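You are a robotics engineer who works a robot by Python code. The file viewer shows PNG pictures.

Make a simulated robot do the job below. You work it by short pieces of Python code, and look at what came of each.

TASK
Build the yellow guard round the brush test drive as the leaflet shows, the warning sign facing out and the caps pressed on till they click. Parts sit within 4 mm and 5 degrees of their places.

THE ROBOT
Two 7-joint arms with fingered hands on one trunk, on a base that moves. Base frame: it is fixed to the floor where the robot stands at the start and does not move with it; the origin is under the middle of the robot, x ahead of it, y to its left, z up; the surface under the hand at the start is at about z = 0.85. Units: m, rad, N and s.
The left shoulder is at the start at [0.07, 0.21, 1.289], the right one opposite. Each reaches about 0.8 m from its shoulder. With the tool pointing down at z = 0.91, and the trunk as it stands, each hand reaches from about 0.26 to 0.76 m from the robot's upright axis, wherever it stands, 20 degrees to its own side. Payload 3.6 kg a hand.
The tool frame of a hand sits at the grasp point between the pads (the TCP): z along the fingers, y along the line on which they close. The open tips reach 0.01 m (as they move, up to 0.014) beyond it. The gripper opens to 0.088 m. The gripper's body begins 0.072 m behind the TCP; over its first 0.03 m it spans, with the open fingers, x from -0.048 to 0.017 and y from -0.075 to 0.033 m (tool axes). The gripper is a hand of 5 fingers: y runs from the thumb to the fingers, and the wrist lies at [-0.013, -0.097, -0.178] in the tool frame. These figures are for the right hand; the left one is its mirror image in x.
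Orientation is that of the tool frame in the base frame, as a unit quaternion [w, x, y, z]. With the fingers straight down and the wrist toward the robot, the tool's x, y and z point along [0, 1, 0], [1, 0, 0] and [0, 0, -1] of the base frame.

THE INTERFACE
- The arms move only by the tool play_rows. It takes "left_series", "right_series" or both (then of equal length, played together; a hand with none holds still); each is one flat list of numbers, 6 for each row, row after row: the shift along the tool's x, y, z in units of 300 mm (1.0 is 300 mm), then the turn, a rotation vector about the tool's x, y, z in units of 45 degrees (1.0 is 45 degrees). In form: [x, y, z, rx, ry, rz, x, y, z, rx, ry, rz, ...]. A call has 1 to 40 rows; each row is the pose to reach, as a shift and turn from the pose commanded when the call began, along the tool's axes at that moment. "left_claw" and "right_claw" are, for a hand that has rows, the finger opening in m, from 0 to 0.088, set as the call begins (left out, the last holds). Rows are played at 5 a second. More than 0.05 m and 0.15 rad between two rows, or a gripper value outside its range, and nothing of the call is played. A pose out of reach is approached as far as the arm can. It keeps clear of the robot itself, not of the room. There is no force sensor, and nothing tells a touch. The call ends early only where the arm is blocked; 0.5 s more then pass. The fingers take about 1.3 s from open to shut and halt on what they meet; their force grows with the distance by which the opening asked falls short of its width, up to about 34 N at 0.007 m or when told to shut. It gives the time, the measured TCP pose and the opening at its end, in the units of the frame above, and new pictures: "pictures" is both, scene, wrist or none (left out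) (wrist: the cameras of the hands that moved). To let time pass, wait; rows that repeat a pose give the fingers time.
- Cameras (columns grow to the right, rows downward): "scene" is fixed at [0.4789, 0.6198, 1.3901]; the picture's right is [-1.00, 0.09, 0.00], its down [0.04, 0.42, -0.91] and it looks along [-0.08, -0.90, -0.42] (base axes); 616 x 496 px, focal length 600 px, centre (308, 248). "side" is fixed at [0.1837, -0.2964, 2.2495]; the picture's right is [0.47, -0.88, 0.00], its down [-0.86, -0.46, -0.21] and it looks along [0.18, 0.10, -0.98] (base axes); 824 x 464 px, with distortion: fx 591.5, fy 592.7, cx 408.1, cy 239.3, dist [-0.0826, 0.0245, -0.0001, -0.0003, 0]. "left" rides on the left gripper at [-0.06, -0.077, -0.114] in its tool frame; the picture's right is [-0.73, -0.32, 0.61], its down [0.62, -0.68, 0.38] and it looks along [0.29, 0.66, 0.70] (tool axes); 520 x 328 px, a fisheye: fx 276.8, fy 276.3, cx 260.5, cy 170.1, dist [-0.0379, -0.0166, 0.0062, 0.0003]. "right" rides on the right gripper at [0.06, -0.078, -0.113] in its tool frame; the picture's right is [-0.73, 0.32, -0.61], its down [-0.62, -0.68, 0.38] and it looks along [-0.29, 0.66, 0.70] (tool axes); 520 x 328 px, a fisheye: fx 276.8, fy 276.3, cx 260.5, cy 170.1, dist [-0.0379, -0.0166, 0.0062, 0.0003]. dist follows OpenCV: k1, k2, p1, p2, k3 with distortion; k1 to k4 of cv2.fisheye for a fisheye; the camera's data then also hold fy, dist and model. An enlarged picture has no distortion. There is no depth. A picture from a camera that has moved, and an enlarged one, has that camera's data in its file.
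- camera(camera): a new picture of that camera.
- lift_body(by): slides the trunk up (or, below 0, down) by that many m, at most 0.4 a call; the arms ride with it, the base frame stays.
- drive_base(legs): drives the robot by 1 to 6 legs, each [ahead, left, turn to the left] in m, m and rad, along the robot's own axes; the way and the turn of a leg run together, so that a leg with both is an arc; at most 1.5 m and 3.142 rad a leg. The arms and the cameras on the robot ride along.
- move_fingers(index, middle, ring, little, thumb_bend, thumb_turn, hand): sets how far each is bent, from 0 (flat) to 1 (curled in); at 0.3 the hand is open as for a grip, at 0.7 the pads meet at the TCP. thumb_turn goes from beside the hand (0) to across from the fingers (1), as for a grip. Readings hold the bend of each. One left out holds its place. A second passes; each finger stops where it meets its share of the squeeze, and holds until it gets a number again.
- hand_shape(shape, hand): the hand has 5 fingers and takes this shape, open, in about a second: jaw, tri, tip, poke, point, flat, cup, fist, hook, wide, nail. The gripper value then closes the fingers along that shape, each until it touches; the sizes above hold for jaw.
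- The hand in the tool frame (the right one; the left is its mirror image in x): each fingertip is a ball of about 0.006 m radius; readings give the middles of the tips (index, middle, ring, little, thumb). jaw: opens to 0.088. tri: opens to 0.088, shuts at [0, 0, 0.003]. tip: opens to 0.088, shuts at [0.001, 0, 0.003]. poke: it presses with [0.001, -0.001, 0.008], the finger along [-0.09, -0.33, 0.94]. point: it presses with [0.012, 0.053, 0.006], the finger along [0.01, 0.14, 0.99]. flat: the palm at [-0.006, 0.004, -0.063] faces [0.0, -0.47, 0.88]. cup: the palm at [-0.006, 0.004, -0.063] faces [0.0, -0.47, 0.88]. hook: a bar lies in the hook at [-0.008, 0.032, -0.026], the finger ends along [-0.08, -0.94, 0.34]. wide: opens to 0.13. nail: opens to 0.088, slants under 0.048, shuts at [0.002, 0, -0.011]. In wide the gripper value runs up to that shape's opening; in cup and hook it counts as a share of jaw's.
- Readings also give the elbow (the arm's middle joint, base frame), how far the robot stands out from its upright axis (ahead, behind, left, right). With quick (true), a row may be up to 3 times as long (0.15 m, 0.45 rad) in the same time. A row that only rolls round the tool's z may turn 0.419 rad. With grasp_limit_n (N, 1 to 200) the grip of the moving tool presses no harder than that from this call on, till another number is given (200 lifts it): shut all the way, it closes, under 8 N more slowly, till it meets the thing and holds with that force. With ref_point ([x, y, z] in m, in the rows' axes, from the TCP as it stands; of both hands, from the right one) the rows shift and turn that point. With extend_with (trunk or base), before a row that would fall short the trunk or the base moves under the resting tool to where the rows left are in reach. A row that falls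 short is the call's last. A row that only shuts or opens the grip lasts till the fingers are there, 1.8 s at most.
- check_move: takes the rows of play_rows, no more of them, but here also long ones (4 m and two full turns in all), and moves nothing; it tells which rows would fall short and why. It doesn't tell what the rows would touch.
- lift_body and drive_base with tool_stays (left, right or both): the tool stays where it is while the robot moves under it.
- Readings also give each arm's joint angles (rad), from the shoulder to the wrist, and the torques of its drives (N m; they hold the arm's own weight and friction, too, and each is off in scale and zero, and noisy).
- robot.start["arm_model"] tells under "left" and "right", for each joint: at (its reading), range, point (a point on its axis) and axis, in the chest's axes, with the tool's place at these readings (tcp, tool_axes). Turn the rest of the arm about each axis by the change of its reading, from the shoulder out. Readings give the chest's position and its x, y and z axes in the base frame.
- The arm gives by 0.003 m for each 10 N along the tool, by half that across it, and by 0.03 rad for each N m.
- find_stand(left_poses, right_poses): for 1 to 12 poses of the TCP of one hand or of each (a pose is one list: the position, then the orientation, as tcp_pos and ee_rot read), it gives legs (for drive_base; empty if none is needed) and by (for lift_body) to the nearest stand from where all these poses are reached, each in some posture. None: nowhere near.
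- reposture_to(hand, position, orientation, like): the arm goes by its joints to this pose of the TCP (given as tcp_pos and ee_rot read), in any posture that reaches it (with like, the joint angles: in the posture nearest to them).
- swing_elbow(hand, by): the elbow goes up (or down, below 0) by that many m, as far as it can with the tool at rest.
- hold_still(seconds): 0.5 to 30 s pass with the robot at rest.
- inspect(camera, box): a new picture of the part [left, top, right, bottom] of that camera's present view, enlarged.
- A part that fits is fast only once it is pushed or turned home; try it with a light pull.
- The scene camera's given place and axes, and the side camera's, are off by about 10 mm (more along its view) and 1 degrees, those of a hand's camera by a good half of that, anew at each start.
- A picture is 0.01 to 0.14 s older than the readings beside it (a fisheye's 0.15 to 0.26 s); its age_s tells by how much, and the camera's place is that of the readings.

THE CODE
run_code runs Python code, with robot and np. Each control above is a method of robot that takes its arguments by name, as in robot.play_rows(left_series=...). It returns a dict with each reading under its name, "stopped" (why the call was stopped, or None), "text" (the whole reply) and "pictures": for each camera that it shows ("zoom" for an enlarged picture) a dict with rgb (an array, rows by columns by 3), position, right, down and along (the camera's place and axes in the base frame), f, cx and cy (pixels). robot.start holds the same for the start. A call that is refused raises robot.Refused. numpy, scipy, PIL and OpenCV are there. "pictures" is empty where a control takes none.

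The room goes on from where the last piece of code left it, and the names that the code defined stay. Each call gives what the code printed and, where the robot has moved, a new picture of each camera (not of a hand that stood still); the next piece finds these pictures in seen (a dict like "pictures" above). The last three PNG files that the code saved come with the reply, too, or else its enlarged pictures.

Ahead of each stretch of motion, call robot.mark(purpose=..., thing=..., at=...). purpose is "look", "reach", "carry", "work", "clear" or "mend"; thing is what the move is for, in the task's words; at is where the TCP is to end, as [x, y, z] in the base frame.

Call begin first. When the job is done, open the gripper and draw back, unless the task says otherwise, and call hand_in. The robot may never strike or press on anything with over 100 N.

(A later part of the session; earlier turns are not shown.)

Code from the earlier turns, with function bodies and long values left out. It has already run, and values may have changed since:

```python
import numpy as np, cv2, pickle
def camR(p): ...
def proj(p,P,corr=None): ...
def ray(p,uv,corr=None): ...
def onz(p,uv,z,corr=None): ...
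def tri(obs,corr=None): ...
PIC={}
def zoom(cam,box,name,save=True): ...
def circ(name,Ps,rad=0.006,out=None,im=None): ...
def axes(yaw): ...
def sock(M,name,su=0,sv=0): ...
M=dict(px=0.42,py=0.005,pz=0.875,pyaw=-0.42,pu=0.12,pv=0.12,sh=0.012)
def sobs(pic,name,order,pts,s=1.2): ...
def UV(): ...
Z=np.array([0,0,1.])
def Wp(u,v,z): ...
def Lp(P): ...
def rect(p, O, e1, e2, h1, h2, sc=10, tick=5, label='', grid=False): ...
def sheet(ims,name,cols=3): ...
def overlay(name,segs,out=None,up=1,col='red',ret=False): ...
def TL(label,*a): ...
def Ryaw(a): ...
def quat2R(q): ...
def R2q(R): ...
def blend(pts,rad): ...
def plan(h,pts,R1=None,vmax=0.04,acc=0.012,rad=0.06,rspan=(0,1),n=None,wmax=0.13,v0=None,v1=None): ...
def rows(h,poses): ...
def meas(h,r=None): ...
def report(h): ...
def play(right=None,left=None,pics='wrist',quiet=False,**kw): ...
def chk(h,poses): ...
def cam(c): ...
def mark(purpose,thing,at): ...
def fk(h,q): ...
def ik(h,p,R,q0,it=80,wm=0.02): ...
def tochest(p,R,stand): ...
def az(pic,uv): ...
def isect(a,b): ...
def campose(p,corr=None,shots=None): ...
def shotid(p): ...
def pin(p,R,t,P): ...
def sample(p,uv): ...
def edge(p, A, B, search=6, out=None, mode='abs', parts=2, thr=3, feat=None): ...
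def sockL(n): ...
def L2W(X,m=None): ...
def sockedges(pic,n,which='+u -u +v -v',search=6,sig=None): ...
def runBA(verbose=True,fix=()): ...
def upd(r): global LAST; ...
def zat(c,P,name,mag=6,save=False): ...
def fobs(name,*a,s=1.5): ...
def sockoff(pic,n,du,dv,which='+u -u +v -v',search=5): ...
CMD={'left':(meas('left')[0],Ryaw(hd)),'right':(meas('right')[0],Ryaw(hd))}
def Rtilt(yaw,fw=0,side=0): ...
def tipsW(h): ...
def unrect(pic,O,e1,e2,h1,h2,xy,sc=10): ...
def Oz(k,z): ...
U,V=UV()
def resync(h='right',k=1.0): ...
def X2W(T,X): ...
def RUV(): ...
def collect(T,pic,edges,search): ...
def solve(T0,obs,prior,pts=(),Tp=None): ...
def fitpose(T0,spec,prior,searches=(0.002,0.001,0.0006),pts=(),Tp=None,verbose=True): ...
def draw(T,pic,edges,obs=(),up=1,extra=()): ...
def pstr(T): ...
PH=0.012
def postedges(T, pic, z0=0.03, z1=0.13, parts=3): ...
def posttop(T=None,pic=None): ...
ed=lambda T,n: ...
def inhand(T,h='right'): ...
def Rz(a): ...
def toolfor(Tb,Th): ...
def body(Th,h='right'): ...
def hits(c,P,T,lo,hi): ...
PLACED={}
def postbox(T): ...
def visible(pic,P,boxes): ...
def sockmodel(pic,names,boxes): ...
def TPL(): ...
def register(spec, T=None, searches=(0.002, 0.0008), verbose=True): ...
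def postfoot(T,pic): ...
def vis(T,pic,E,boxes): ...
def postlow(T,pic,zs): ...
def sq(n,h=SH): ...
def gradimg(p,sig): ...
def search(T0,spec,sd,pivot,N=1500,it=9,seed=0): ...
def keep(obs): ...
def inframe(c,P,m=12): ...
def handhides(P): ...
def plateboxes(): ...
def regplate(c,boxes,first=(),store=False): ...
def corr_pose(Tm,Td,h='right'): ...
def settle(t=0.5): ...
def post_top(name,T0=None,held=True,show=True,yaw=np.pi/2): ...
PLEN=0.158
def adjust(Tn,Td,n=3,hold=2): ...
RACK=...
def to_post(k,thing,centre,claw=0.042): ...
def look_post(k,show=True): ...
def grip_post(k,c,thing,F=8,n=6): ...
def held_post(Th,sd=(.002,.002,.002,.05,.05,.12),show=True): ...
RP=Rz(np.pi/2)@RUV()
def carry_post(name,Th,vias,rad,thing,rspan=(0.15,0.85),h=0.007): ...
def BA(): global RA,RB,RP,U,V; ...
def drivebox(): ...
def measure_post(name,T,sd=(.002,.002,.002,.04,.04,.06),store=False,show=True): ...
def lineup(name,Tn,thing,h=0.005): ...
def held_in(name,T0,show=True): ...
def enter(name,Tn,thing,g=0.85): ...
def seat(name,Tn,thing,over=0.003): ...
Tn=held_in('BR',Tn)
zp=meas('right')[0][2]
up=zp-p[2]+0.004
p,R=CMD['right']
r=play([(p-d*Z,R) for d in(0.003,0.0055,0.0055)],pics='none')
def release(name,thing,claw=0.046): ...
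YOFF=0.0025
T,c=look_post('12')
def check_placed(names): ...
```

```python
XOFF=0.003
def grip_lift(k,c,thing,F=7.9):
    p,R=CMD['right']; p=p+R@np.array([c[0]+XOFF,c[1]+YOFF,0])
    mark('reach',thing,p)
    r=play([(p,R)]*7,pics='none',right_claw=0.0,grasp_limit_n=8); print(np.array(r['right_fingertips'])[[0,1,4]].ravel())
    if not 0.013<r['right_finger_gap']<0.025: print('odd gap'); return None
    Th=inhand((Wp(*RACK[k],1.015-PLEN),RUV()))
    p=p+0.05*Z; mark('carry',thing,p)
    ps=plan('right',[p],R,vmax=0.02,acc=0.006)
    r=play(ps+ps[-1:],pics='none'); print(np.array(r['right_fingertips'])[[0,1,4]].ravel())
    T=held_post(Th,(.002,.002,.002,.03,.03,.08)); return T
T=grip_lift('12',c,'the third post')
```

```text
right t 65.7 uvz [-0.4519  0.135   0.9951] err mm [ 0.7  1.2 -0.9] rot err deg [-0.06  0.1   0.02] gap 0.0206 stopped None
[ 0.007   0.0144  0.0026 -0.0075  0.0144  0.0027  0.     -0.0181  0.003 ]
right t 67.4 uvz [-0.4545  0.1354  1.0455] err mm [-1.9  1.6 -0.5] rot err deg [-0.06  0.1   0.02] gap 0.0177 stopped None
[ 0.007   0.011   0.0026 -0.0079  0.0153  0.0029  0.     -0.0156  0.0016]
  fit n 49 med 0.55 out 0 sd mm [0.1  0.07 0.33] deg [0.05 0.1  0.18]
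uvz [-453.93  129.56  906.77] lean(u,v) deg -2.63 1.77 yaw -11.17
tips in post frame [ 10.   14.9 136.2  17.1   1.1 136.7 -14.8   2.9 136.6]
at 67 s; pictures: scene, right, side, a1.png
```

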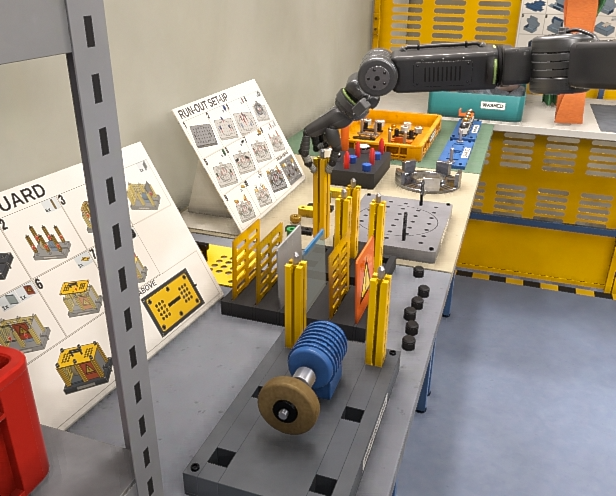

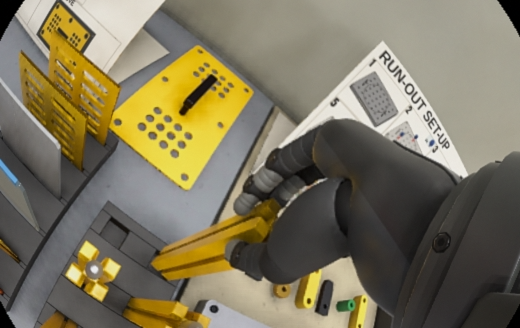

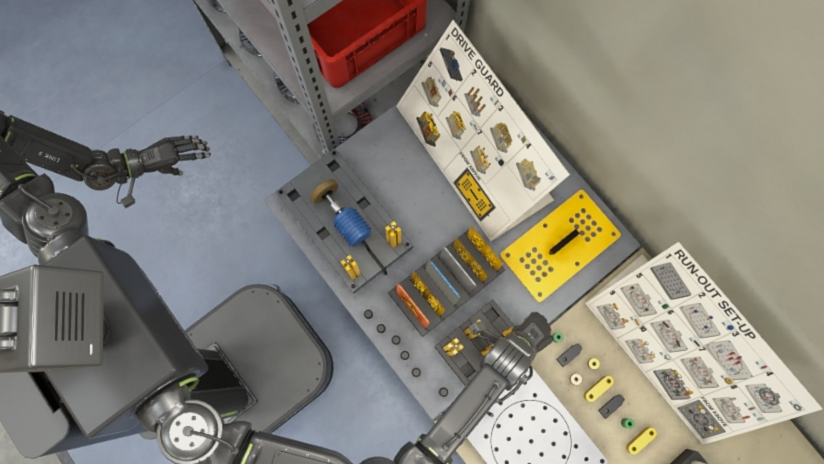

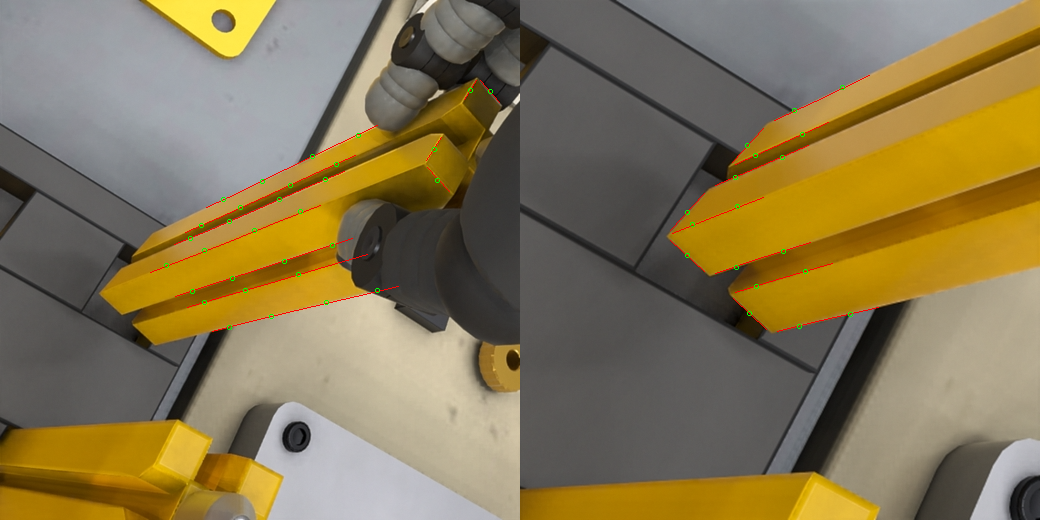

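```python
Th=inhand(T); r=settle(0.8); print(r['right_finger_gap'],np.array(r['right_fingertips'])[[0,1,4]].ravel())
T=held_post(Th,(.002,.002,.002,.03,.03,.1))
zat('scene',meas('right')[0],'a2',6,True)
```

```text
0.0173 [ 0.008   0.0105  0.0035 -0.0071  0.0159  0.0034  0.     -0.0156  0.0016]
  fit n 49 med 0.61 out 0 sd mm [0.1  0.07 0.34] deg [0.05 0.1  0.2 ]
uvz [-453.1   130.46  906.99] lean(u,v) deg -2.81 1.39 yaw -11.02
tips in post frame [  9.4  15.7 135.1  17.6   1.9 136.  -14.7   2.9 136.7]
at 68 s; pictures: scene, side, a1.png, a2.png
```

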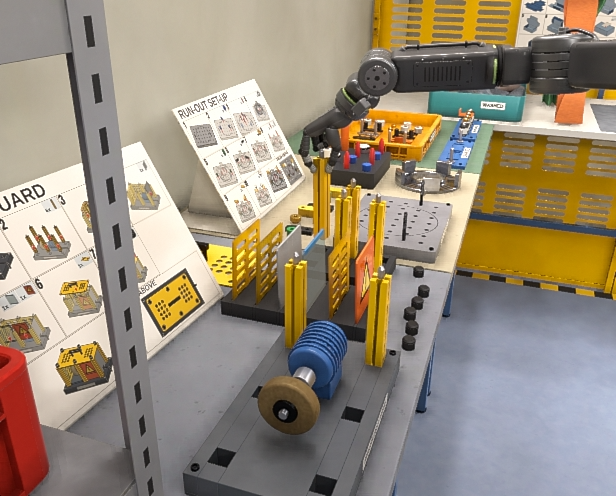

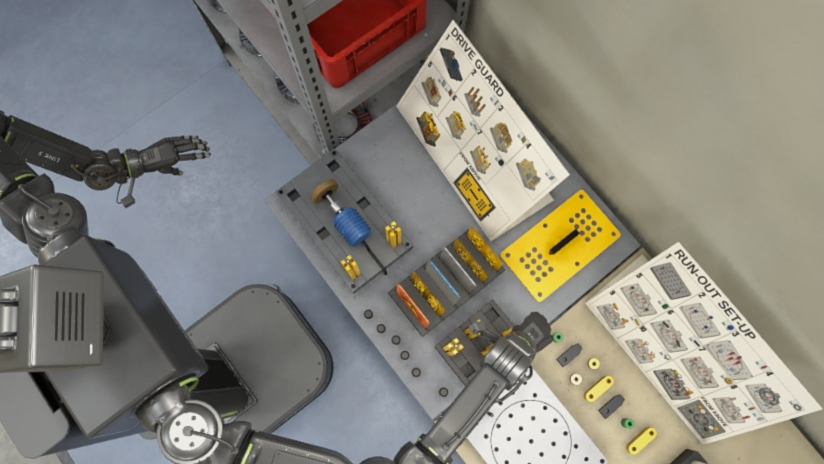

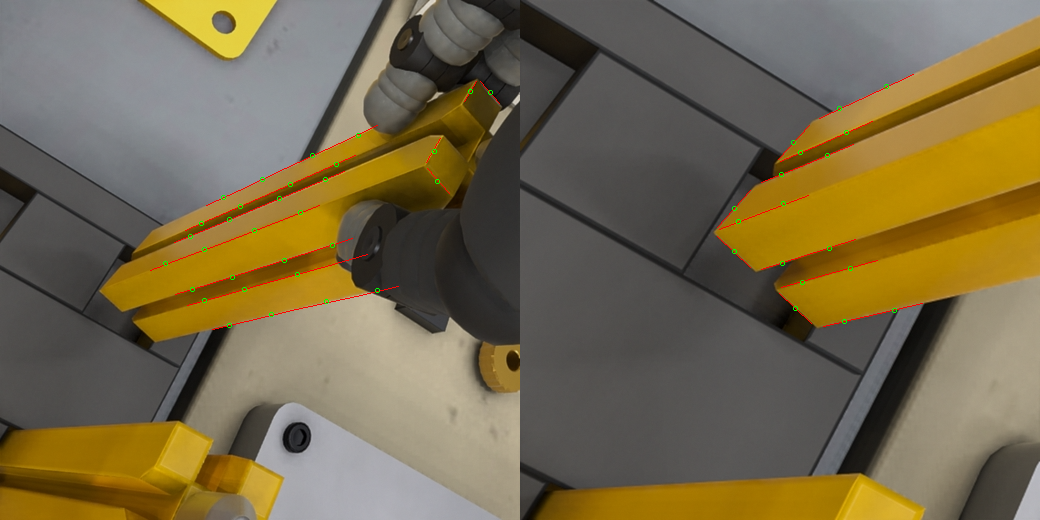

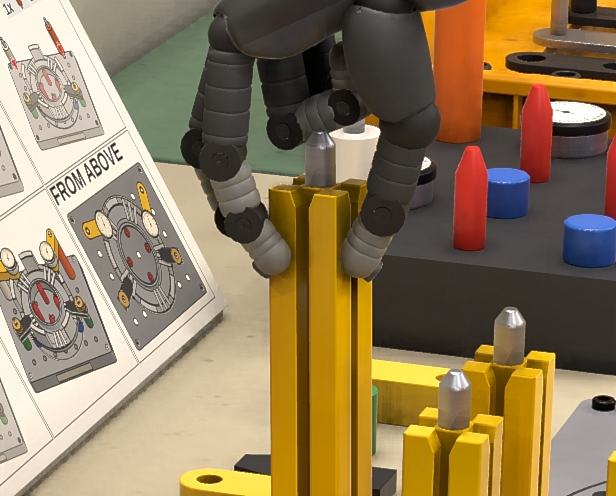

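```python
Th=inhand(T); q=Lp(T[0])
Tn=carry_post('BM',Th,[(q[0],q[1],1.015),(-0.10,0.13,1.015),(0,0.06,0.97)],[0.05,0.06,0.05],'the third post')
```

```text
right t 74.5 uvz [-0.      0.0548  1.0299] err mm [-0.5  0.8  1. ] rot err deg [-0.22 -0.07 -0.34] gap 0.0158 stopped None
24 [ 0.0064  0.01    0.0029 -0.0072  0.0137  0.0027 -0.0006 -0.0151  0.0029]
  reg right 26 mm [ 0.3 -0.1  0.3] deg [-0.03  0.25  0.17] med 0.22
  reg left 24 mm [-0.1 -0.8  0.1] deg [-0.06 -0.02 -0.04] med 0.21
  fit n 73 med 0.57 out 3 sd mm [0.06 0.04 0.14] deg [0.04 0.05 0.12]
uvz [  3.47  60.16 890.5 ] lean(u,v) deg -0.67 0.75 yaw 89.78 | off mm u 3.47 v 0.16 z 7.26
at 74 s; pictures: scene, right, side, a1.png
```

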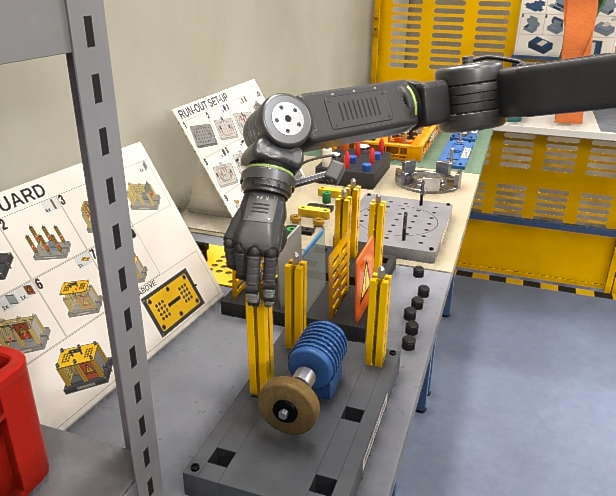

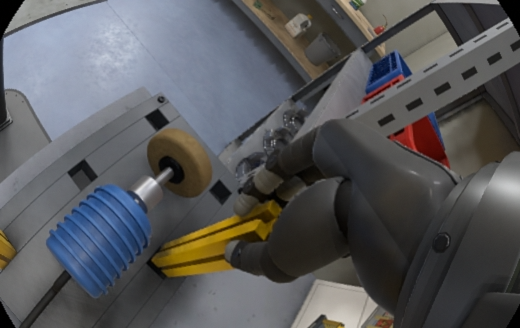

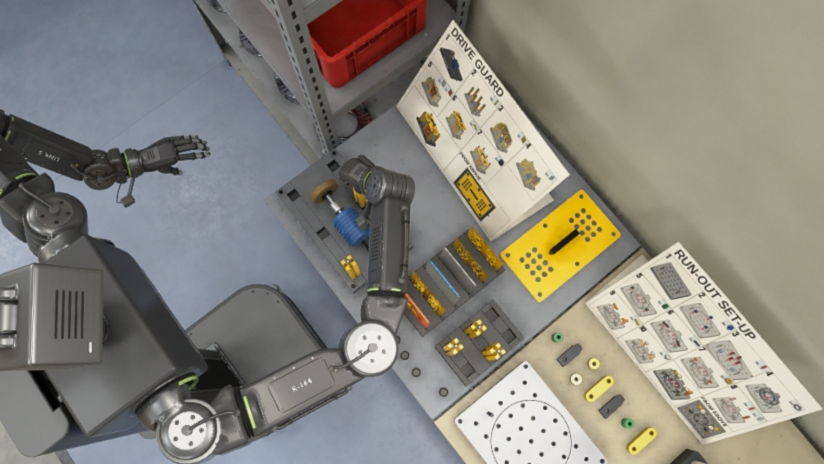

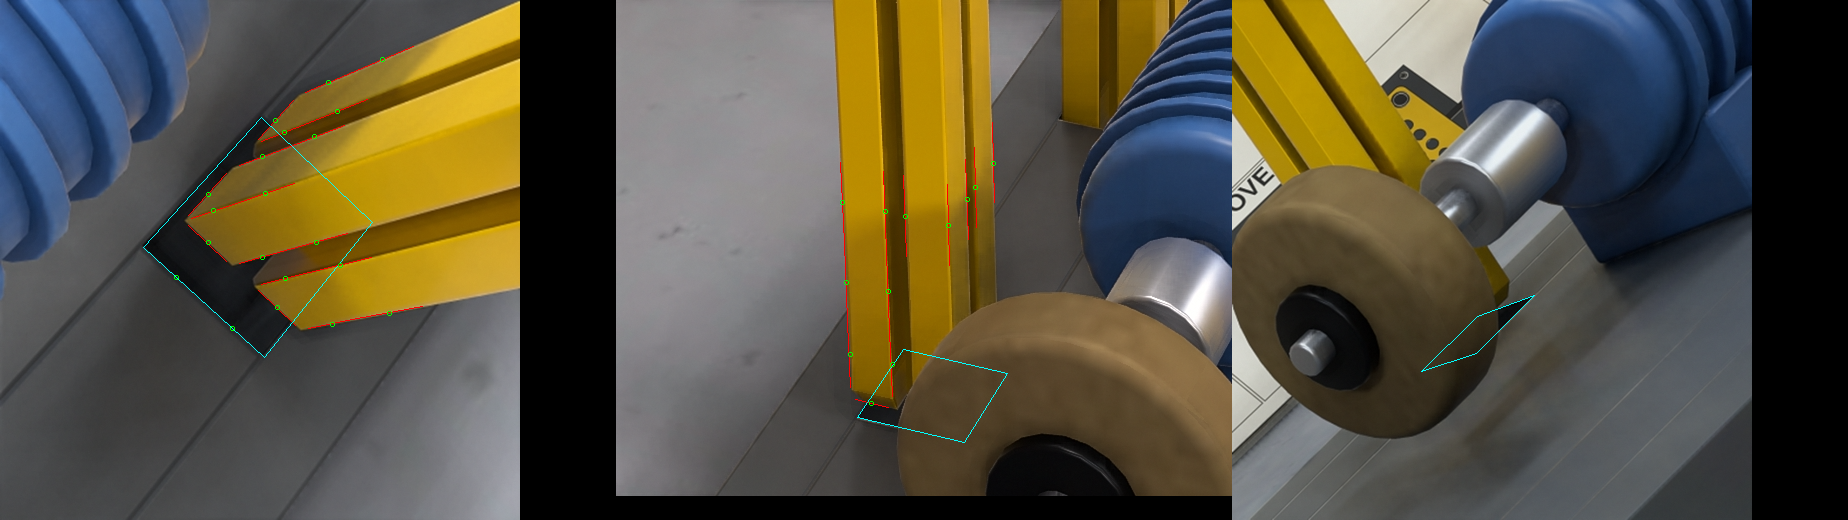

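```python
S=sock(M,'BM'); zat('scene',S+0.008*Z,'t1',12)
ed=postlow(Tn,'t1',[0,.03])+postfoot(Tn,'t1')
a=draw(Tn,'t1',ed,(),1,[sq('BM')]); b=draw(Tn,'gl',postlow(Tn,'gl',[0,.03,0.08])+postfoot(Tn,'gl'),(),1,[sq('BM')]); c_=draw(Tn,'g1',postlow(Tn,'g1',[0,.1])+posttop(),(),1,[sq('BM')])
sheet([a,b,c_],'a1')
```

```text
at 74 s; pictures: a1.png
```

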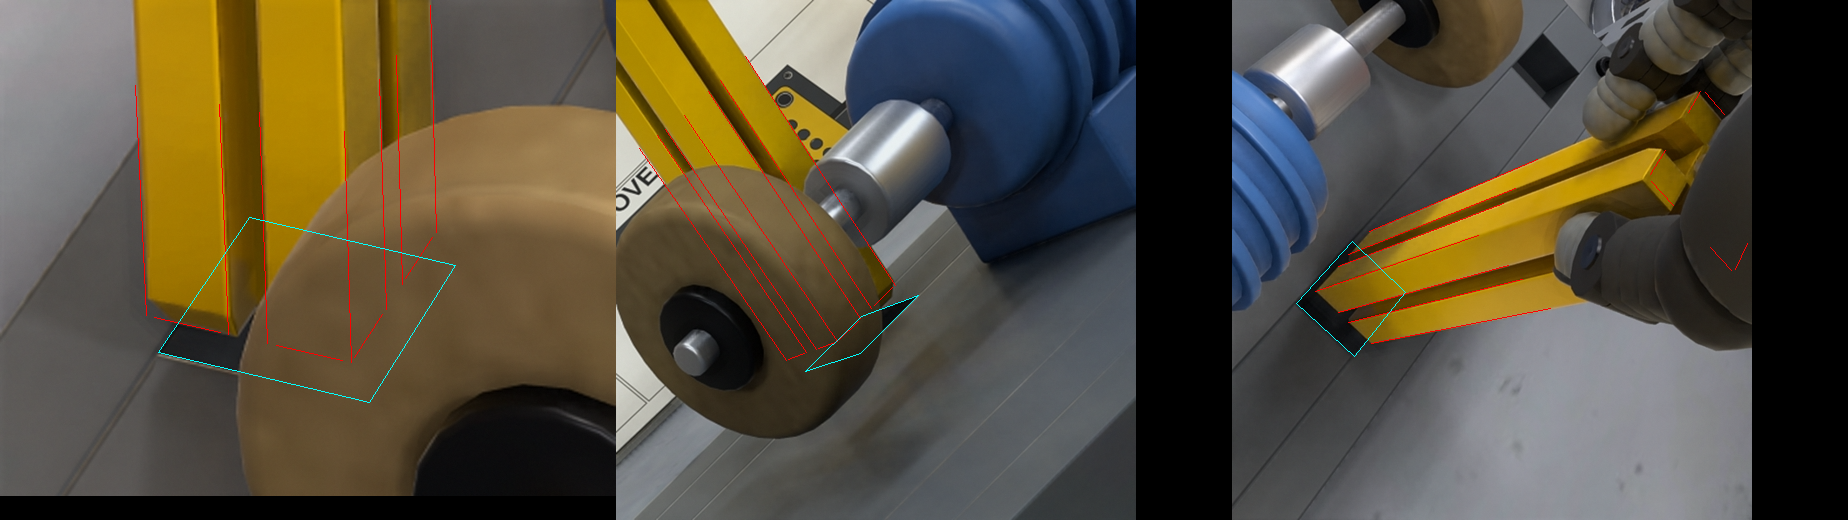

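```python
def postfoot(T,pic):
    c=T[1].T@(campose(PIC[pic])[1]-T[0]); E=[]; low=PIC[pic]['cam']!='right'; q=PH-0.0015
    for s in(-1,1):
        for a,b in((-0.0105,-0.0033),(0.0033,0.0105)):
            if c[0]*s>PH+0.01:
                E.append(([s*PH,a,0],[s*PH,b,0],dict(parts=1)))
                if low and c[0]*s>0.8*c[2]: E.append(([s*q,a*.9,-.0032],[s*q,b*.9,-.0032],dict(parts=1)))
            if c[1]*s>PH+0.01:
                E.append(([a,s*PH,0],[b,s*PH,0],dict(parts=1)))
                if low and c[1]*s>0.8*c[2]: E.append(([a*.9,s*q,-.0032],[b*.9,s*q,-.0032],dict(parts=1)))
    return E
Tn=measure_post('BM',(Tn[0]+0.0015*Z-0.0005*U,Tn[1]),(.001,.001,.001,.005,.005,.01),show=False)
Tn=lineup('BM',Tn,'the third post')
```

```text
reg right 26 mm [0.3 0.  0.4] deg [-0.01  0.23  0.18] med 0.24
  reg left 24 mm [ 0.2 -0.3  0. ] deg [-0.01 -0.03 -0.1 ] med 0.16
  fit n 73 med 0.4 out 5 sd mm [0.08 0.04 0.18] deg [0.03 0.06 0.13]
uvz [  3.15  60.06 888.82] lean(u,v) deg -0.49 0.84 yaw 89.66 | off mm u 3.15 v 0.06 z 5.59
right t 75.7 uvz [-0.0022  0.052   1.0284] err mm [-0.7  0.   0.2] rot err deg [0.18 0.18 0.  ] gap 0.0173 stopped None
[ 0.0064  0.01    0.0029 -0.0072  0.0137  0.0027 -0.001  -0.0151  0.0015]
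  reg right 16 mm [-0.3 -0.   0.3] deg [-0.06 -0.01 -0.02] med 0.27
  reg left 24 mm [-0.  -0.8  0.1] deg [-0.06 -0.02 -0.05] med 0.2
  fit n 71 med 0.59 out 3 sd mm [0.07 0.05 0.2 ] deg [0.04 0.05 0.13]
uvz [ -4.48  59.79 889.43] lean(u,v) deg 1.62 0.32 yaw 91.49 | off mm u -4.48 v -0.21 z 6.19
at 76 s; pictures: scene, side, a1.png
```

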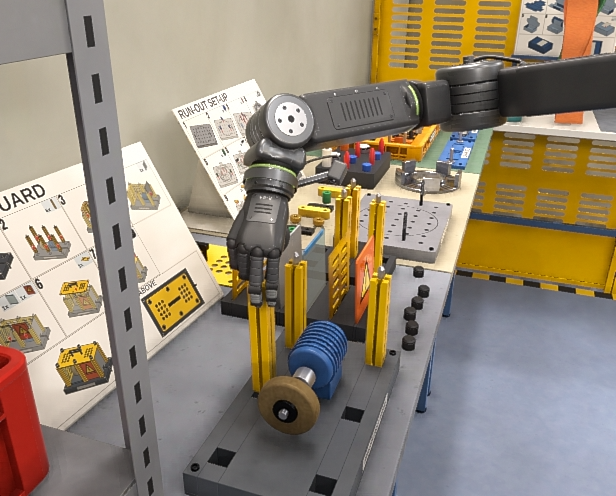

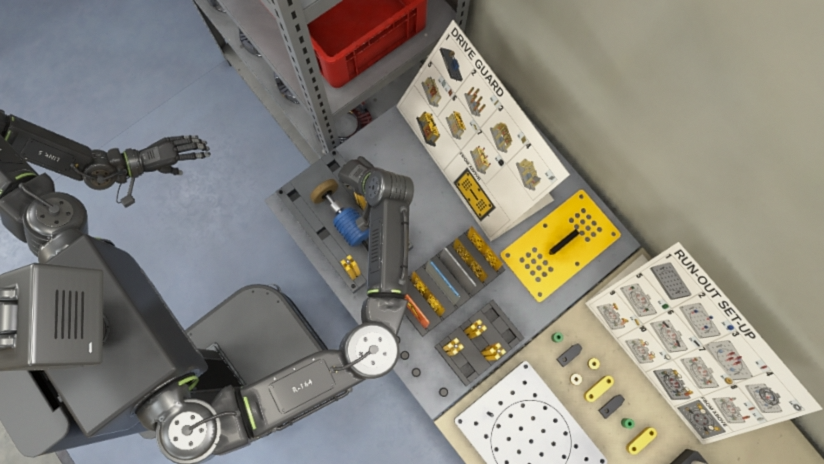

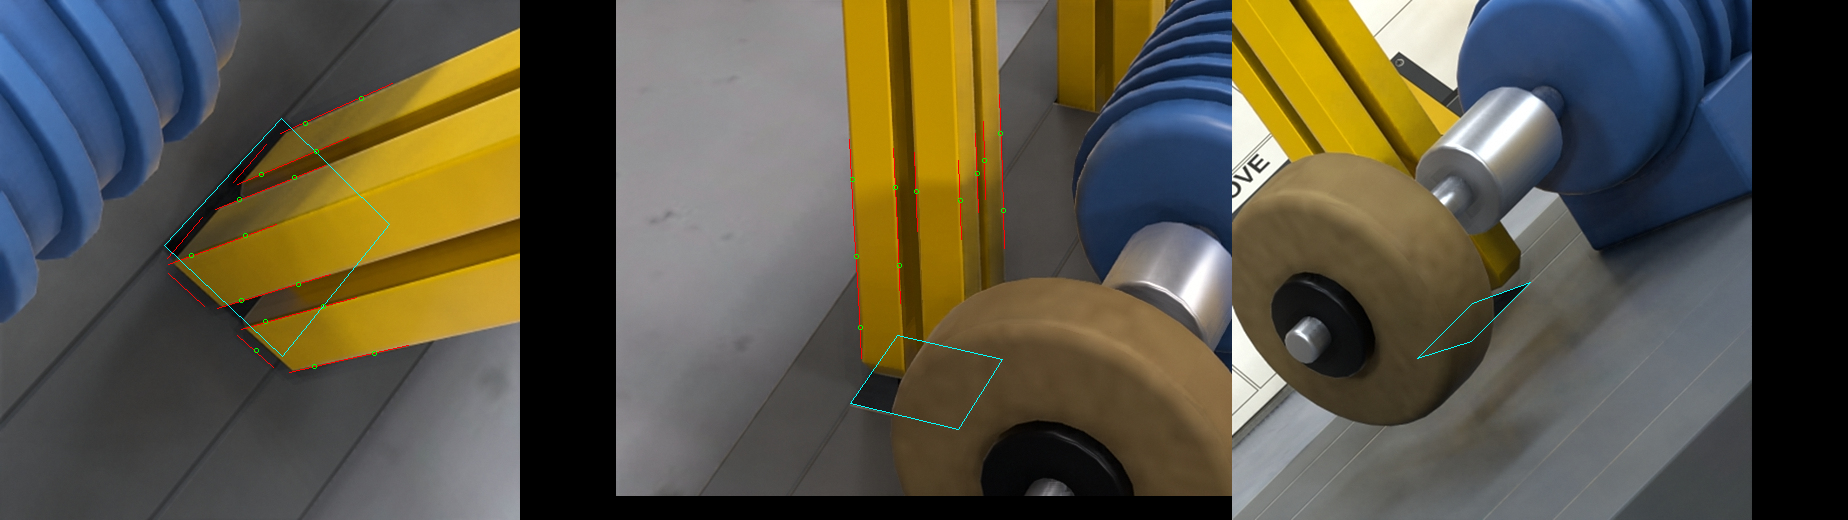

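```python
PLEN=0.157
def measure_post(name,T,sd=(.002,.002,.002,.04,.04,.06),store=False,show=True):
    S=sock(M,name); f=T[0]
    zat('right',f*.5+S*.5,'g2',8); zat('scene',f+0.03*Z,'gc',6); zat('scene',f+0.09*Z,'gc2',6); zat('right',meas('right')[0]-0.04*Z,'g1',3.5)
    bx=plateboxes(); bx2=bx+[((Wp(0,0,0),RUV()),[-.1,-.16,.8],[.1,.16,M['pz']])]
    mk=lambda zs,foot: (lambda T,n: vis(T,n,postlow(T,n,zs)+(postfoot(T,n)*foot if foot else []),bx2))
    spec=[('g1',lambda T,n:postlow(T,n,[.04,.07,.1])),('g2',mk([.003,.02,.04],2)),('gc',mk([.003,.02,.04,.06],1)),('gc2',mk([.06,.085,.11],0))]
    first=[]
    if inframe('left',f,3):
        zat('left',f+0.005*Z,'gl',8); spec.append(('gl',mk([.003,.02,.04],1))); first=[('gl',name)]
    if inframe('left',f+0.075*Z,3):
        zat('left',f+0.075*Z,'gl2',8); spec.append(('gl2',mk([.055,.075,.095],0)))
    Ts=search(T,spec[:2],sd,[0,0,0.138])
    o1=regplate('right',bx+[postbox(Ts)],[('g2',name)],store)
    o2=regplate('left',bx+[postbox(Ts)],first,store)
    Ts=search(Ts,spec,[.001,.001,.002,.008,.008,.015],[0,0,0.07],N=1500)
    Tn,obs=fitpose(Ts,spec,[.003,.003,.003,.03,.03,.05],(0.001,0.0007))
    U,V=UV(); d=Tn[0]-S; print(pstr(Tn),'| off mm u %.2f v %.2f z %.2f'%(d@U*1e3,d@V*1e3,d[2]*1e3))
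    if show: sheet([draw(Tn,n,ed(Tn,n),obs+o1+o2,1,[sq(name)]) for n,ed in spec if n in('g2','gc','gl')],'a1')
    return Tn
r=settle(); print(r['right_finger_gap'],np.array(r['right_fingertips'])[[0,1,4]].ravel())
Tn=measure_post('BM',(Tn[0]+0.002*Z,Tn[1]),(.001,.001,.002,.015,.015,.03))
```

```text
0.0173 [ 0.0064  0.01    0.0029 -0.0072  0.0137  0.0027 -0.001  -0.0151  0.0015]
  reg right 16 mm [-0.4  0.   0.1] deg [-0.06 -0.03 -0.03] med 0.32
  reg left 24 mm [ 0.2 -0.3  0. ] deg [-0.   -0.03 -0.1 ] med 0.16
  fit n 68 med 0.46 out 2 sd mm [0.07 0.04 0.22] deg [0.04 0.06 0.11]
uvz [ -4.68  60.02 891.6 ] lean(u,v) deg 1.64 0.26 yaw 91.68 | off mm u -4.68 v 0.02 z 8.36
at 76 s; pictures: scene, side, a1.png
```

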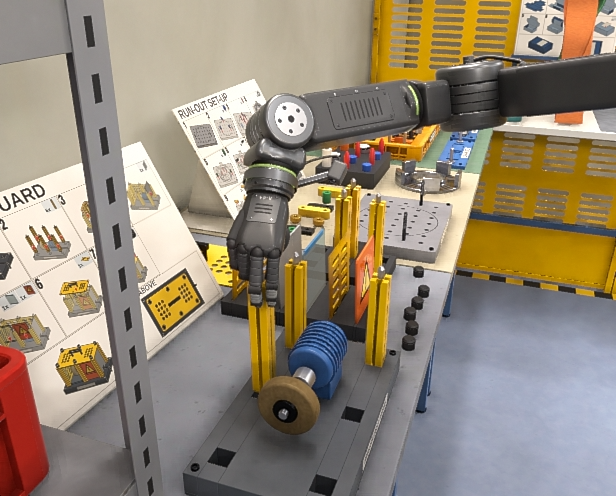

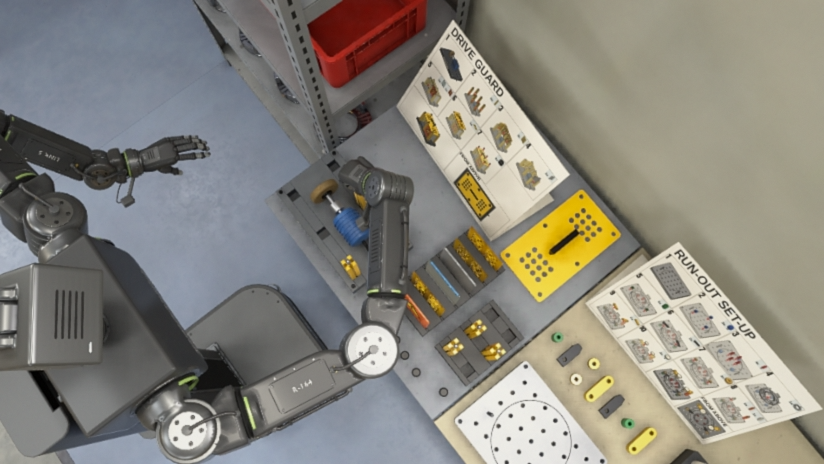

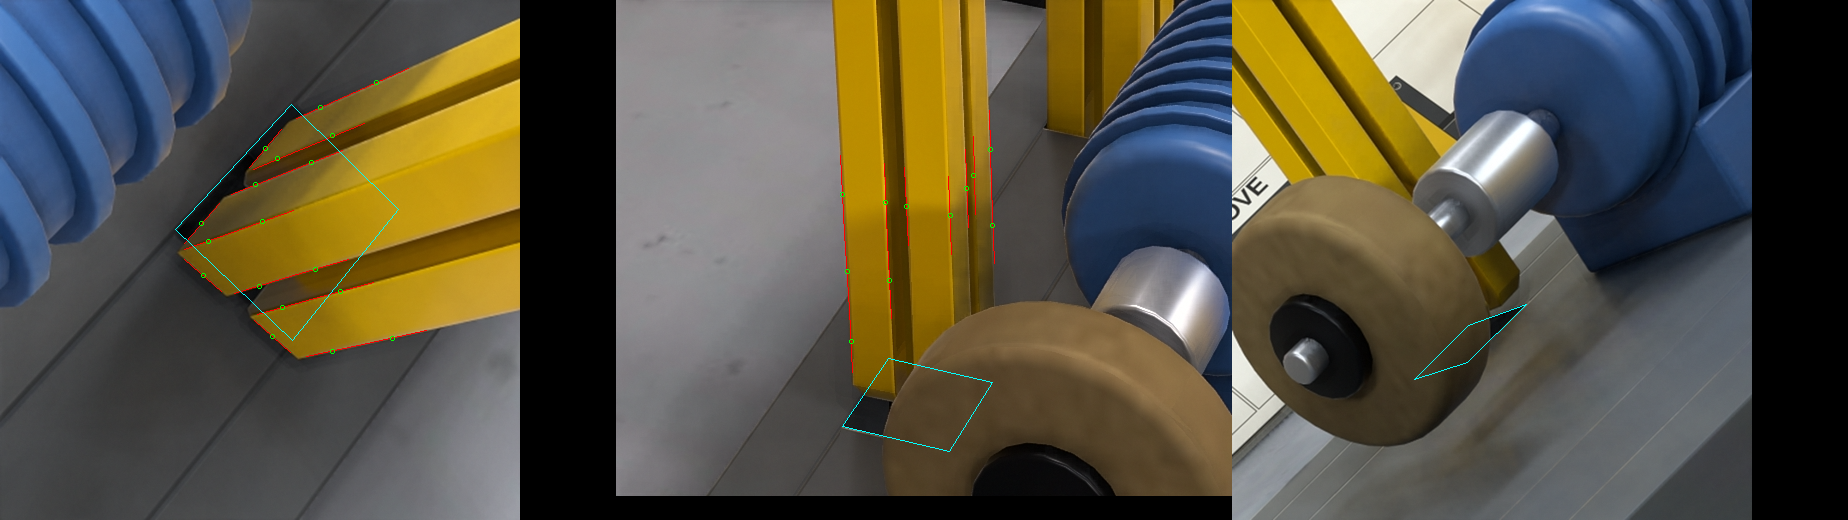

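```python
Tn=lineup('BM',Tn,'the third post',0.0045)
```

```text
right t 77.6 uvz [-0.0006  0.0528  1.0253] err mm [-0.1  1.5  0.9] rot err deg [ 0.18 -0.1  -0.03] gap 0.0178 stopped None
[ 0.0071  0.0107  0.003  -0.0072  0.0137  0.0027 -0.001  -0.0151  0.0015]
  reg right 26 mm [-0.3 -0.1 -0.3] deg [-0.05 -0.03  0.03] med 0.23
  reg left 24 mm [-0.  -0.9  0.1] deg [-0.06 -0.02 -0.04] med 0.22
  fit n 67 med 0.26 out 2 sd mm [0.07 0.04 0.22] deg [0.04 0.06 0.1 ]
uvz [  0.54  58.23 888.31] lean(u,v) deg 0.09 0.52 yaw 89.52 | off mm u 0.54 v -1.77 z 5.07
at 78 s; pictures: scene, right, side, a1.png
```

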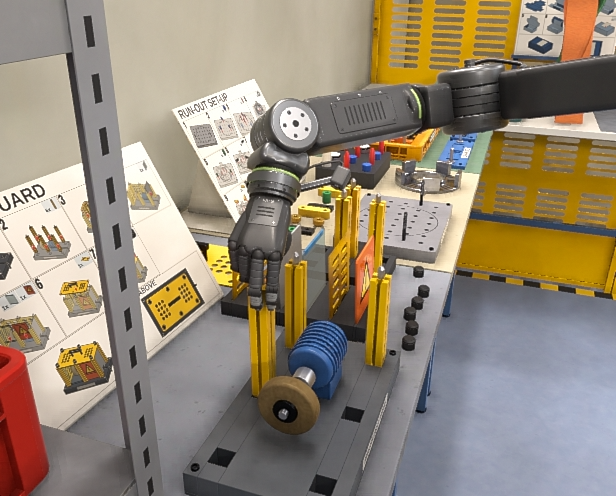

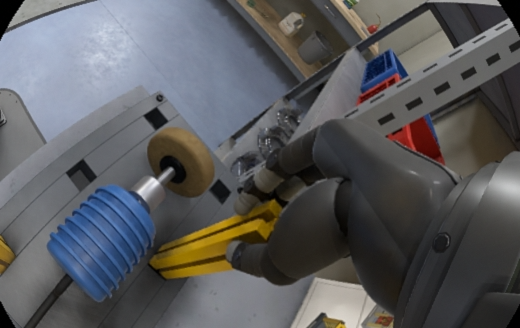

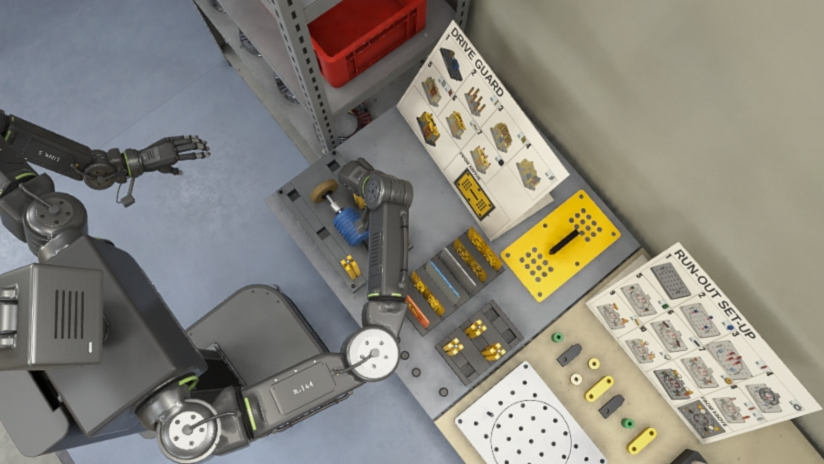

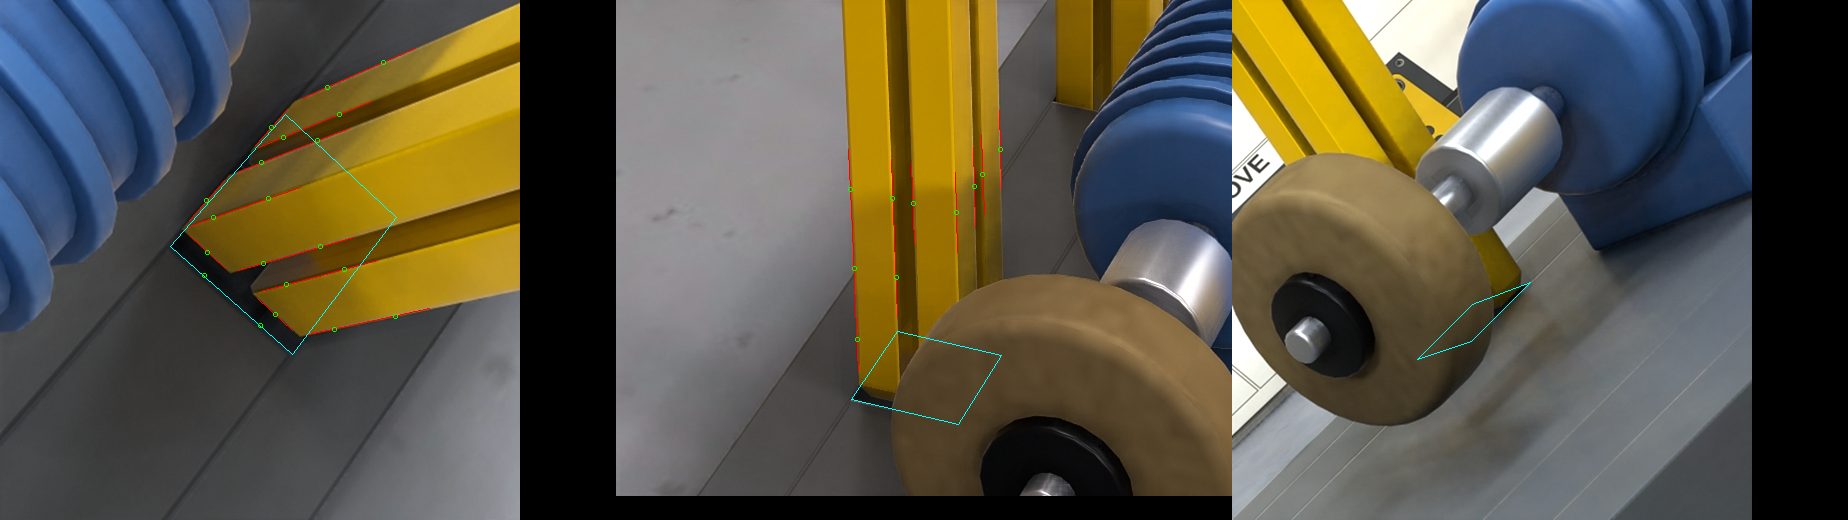

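```python
def enter(name,Tn,thing,g=0.85):
    S=sock(M,name); d=Tn[0]-S; p,R=CMD['right']; p=p-g*np.r_[d[:2],0]; h=d[2]+0.004
    mark('work',thing,p-h*Z)
    r=play([(p-f*h*Z,R) for f in([0] if np.linalg.norm(d[:2])>0.001 else [])+[0.15,0.4,0.7,1,1,1]],pics='none'); print(np.array(r['right_fingertips'])[[0,1,4]].ravel(),r['right_joint torques'])
    return held_in(name,(S-0.002*Z,RP))
Tn=enter('BM',Tn,'the third post')
```

```text
right t 79.3 uvz [-0.0013  0.0527  1.0168] err mm [-0.4 -0.1  1.5] rot err deg [ 0.17 -0.11  0.09] gap 0.0179 stopped None
[ 0.0071  0.0107  0.003  -0.0072  0.0137  0.0027 -0.001  -0.0151  0.0015] [13.17, -0.18, 9.37, 1.15, 0.53, 0.54, 0.05]
  fit n 48 med 0.35 out 3 sd mm [0.1  0.06 0.16] deg [0.04 0.07 0.16]
uvz [ -0.37  60.01 877.5 ] lean(u,v) deg -0.12 0.48 yaw 89.52 | off mm u -0.37 v 0.01 z -5.73 top [  -0.7   61.3 1034.5]
at 79 s; pictures: scene, right, side, a1.png
```

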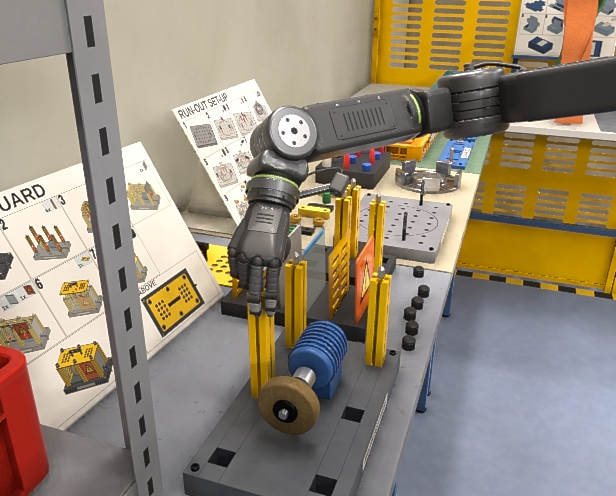

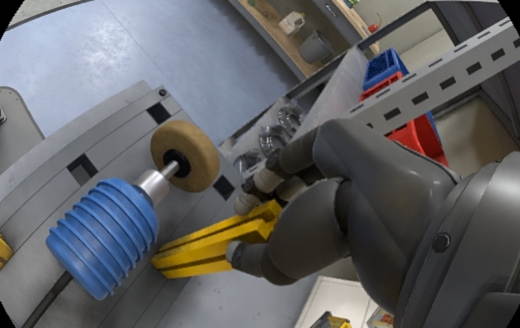

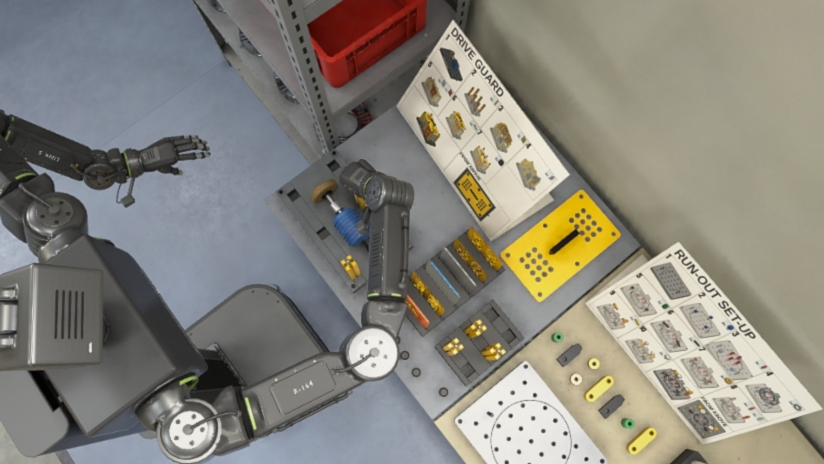

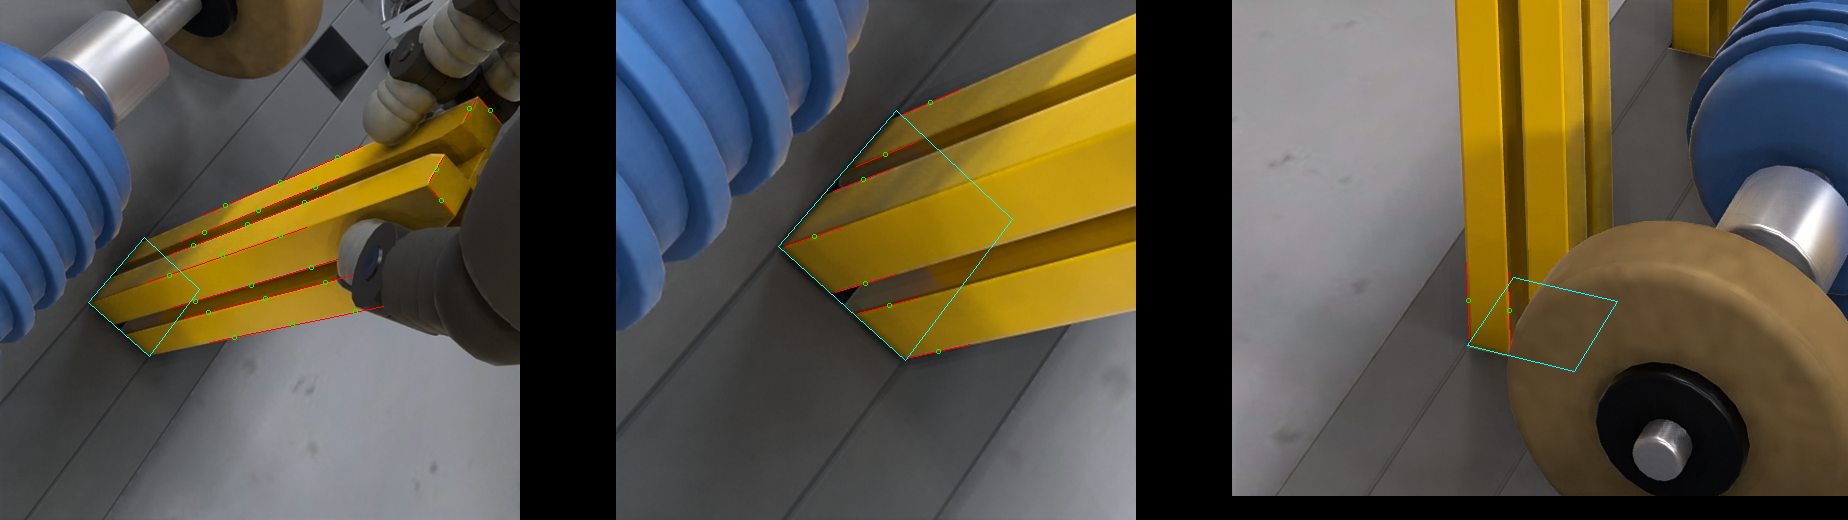

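```python
def seat(name,Tn,thing,over=0.003):
    S=sock(M,name); p,R=CMD['right']; top=X2W(Tn,[0,0,0.135])-S; h=(Tn[0]-S)[2]+0.026+over; dxy=-0.7*np.r_[top[:2],0]
    mark('work',thing,p+dxy-h*Z)
    r=play([(p+min(1,f*2)*dxy-f*h*Z,R) for f in(0.15,0.38,0.62,0.82,0.95,1,1,1)],pics='none'); print(np.array(r['right_fingertips'])[[0,1,4]].ravel(),r['right_joint torques'])
    return held_in(name,(S-0.0255*Z,RP),show=False)
Tn=seat('BM',Tn,'the third post',0.004)
XOFF=0.0; YOFF=0.0025
if X2W(Tn,[0,0,PLEN])[2]<1.0175:
    release('BM','the third post')
    to_post('01','the fourth post',sock(M,'BM'),0.046)
    T,c=look_post('01'); check_placed(['BM','BR'])
```

```text
right t 81.0 uvz [-0.0002  0.0513  0.9958] err mm [ 0.2 -0.6  4.8] rot err deg [ 0.06 -0.07  0.09] gap 0.0166 stopped None
[ 0.0071  0.0107  0.003  -0.0081  0.015   0.0028 -0.0004 -0.0172  0.0018] [9.87, 0.47, 5.5, 0.65, 0.01, 0.03, -0.02]
  fit n 44 med 0.5 out 1 sd mm [0.14 0.08 0.19] deg [0.05 0.09 0.16]
uvz [  0.87  59.58 858.37] lean(u,v) deg -0.22 -0.08 yaw 88.34 | off mm u 0.87 v -0.42 z -24.87 top [   0.3   59.4 1015.4]
gap 0.0444
right t 88.3 uvz [-0.3959  0.0728  0.9965] err mm [-0.5  0.3  0.5] rot err deg [-0.1  -0.06 -0.14] gap 0.0462 stopped None
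  fit n 25 med 0.41 out 0 sd mm [0.31 0.27 0.32] deg [0.12 0.14 0.2 ]
uvz [-396.66   71.24  857.1 ] lean(u,v) deg 0.21 -0.08 yaw -0.31 post in tool mm [-0.24 -1.77  4.4 ]
BM uvz [ -0.18  59.98 857.81] lean(u,v) deg 0.19 0.04 yaw -1.24 top [   0.3   60.1 1014.8]
BR uvz [-120.16   59.77  858.11] lean(u,v) deg 0.09 -0.05 yaw -0.06 top [-119.9   59.6 1015.1]
at 88 s; pictures: scene, right, side, a1.png, a2.png
```

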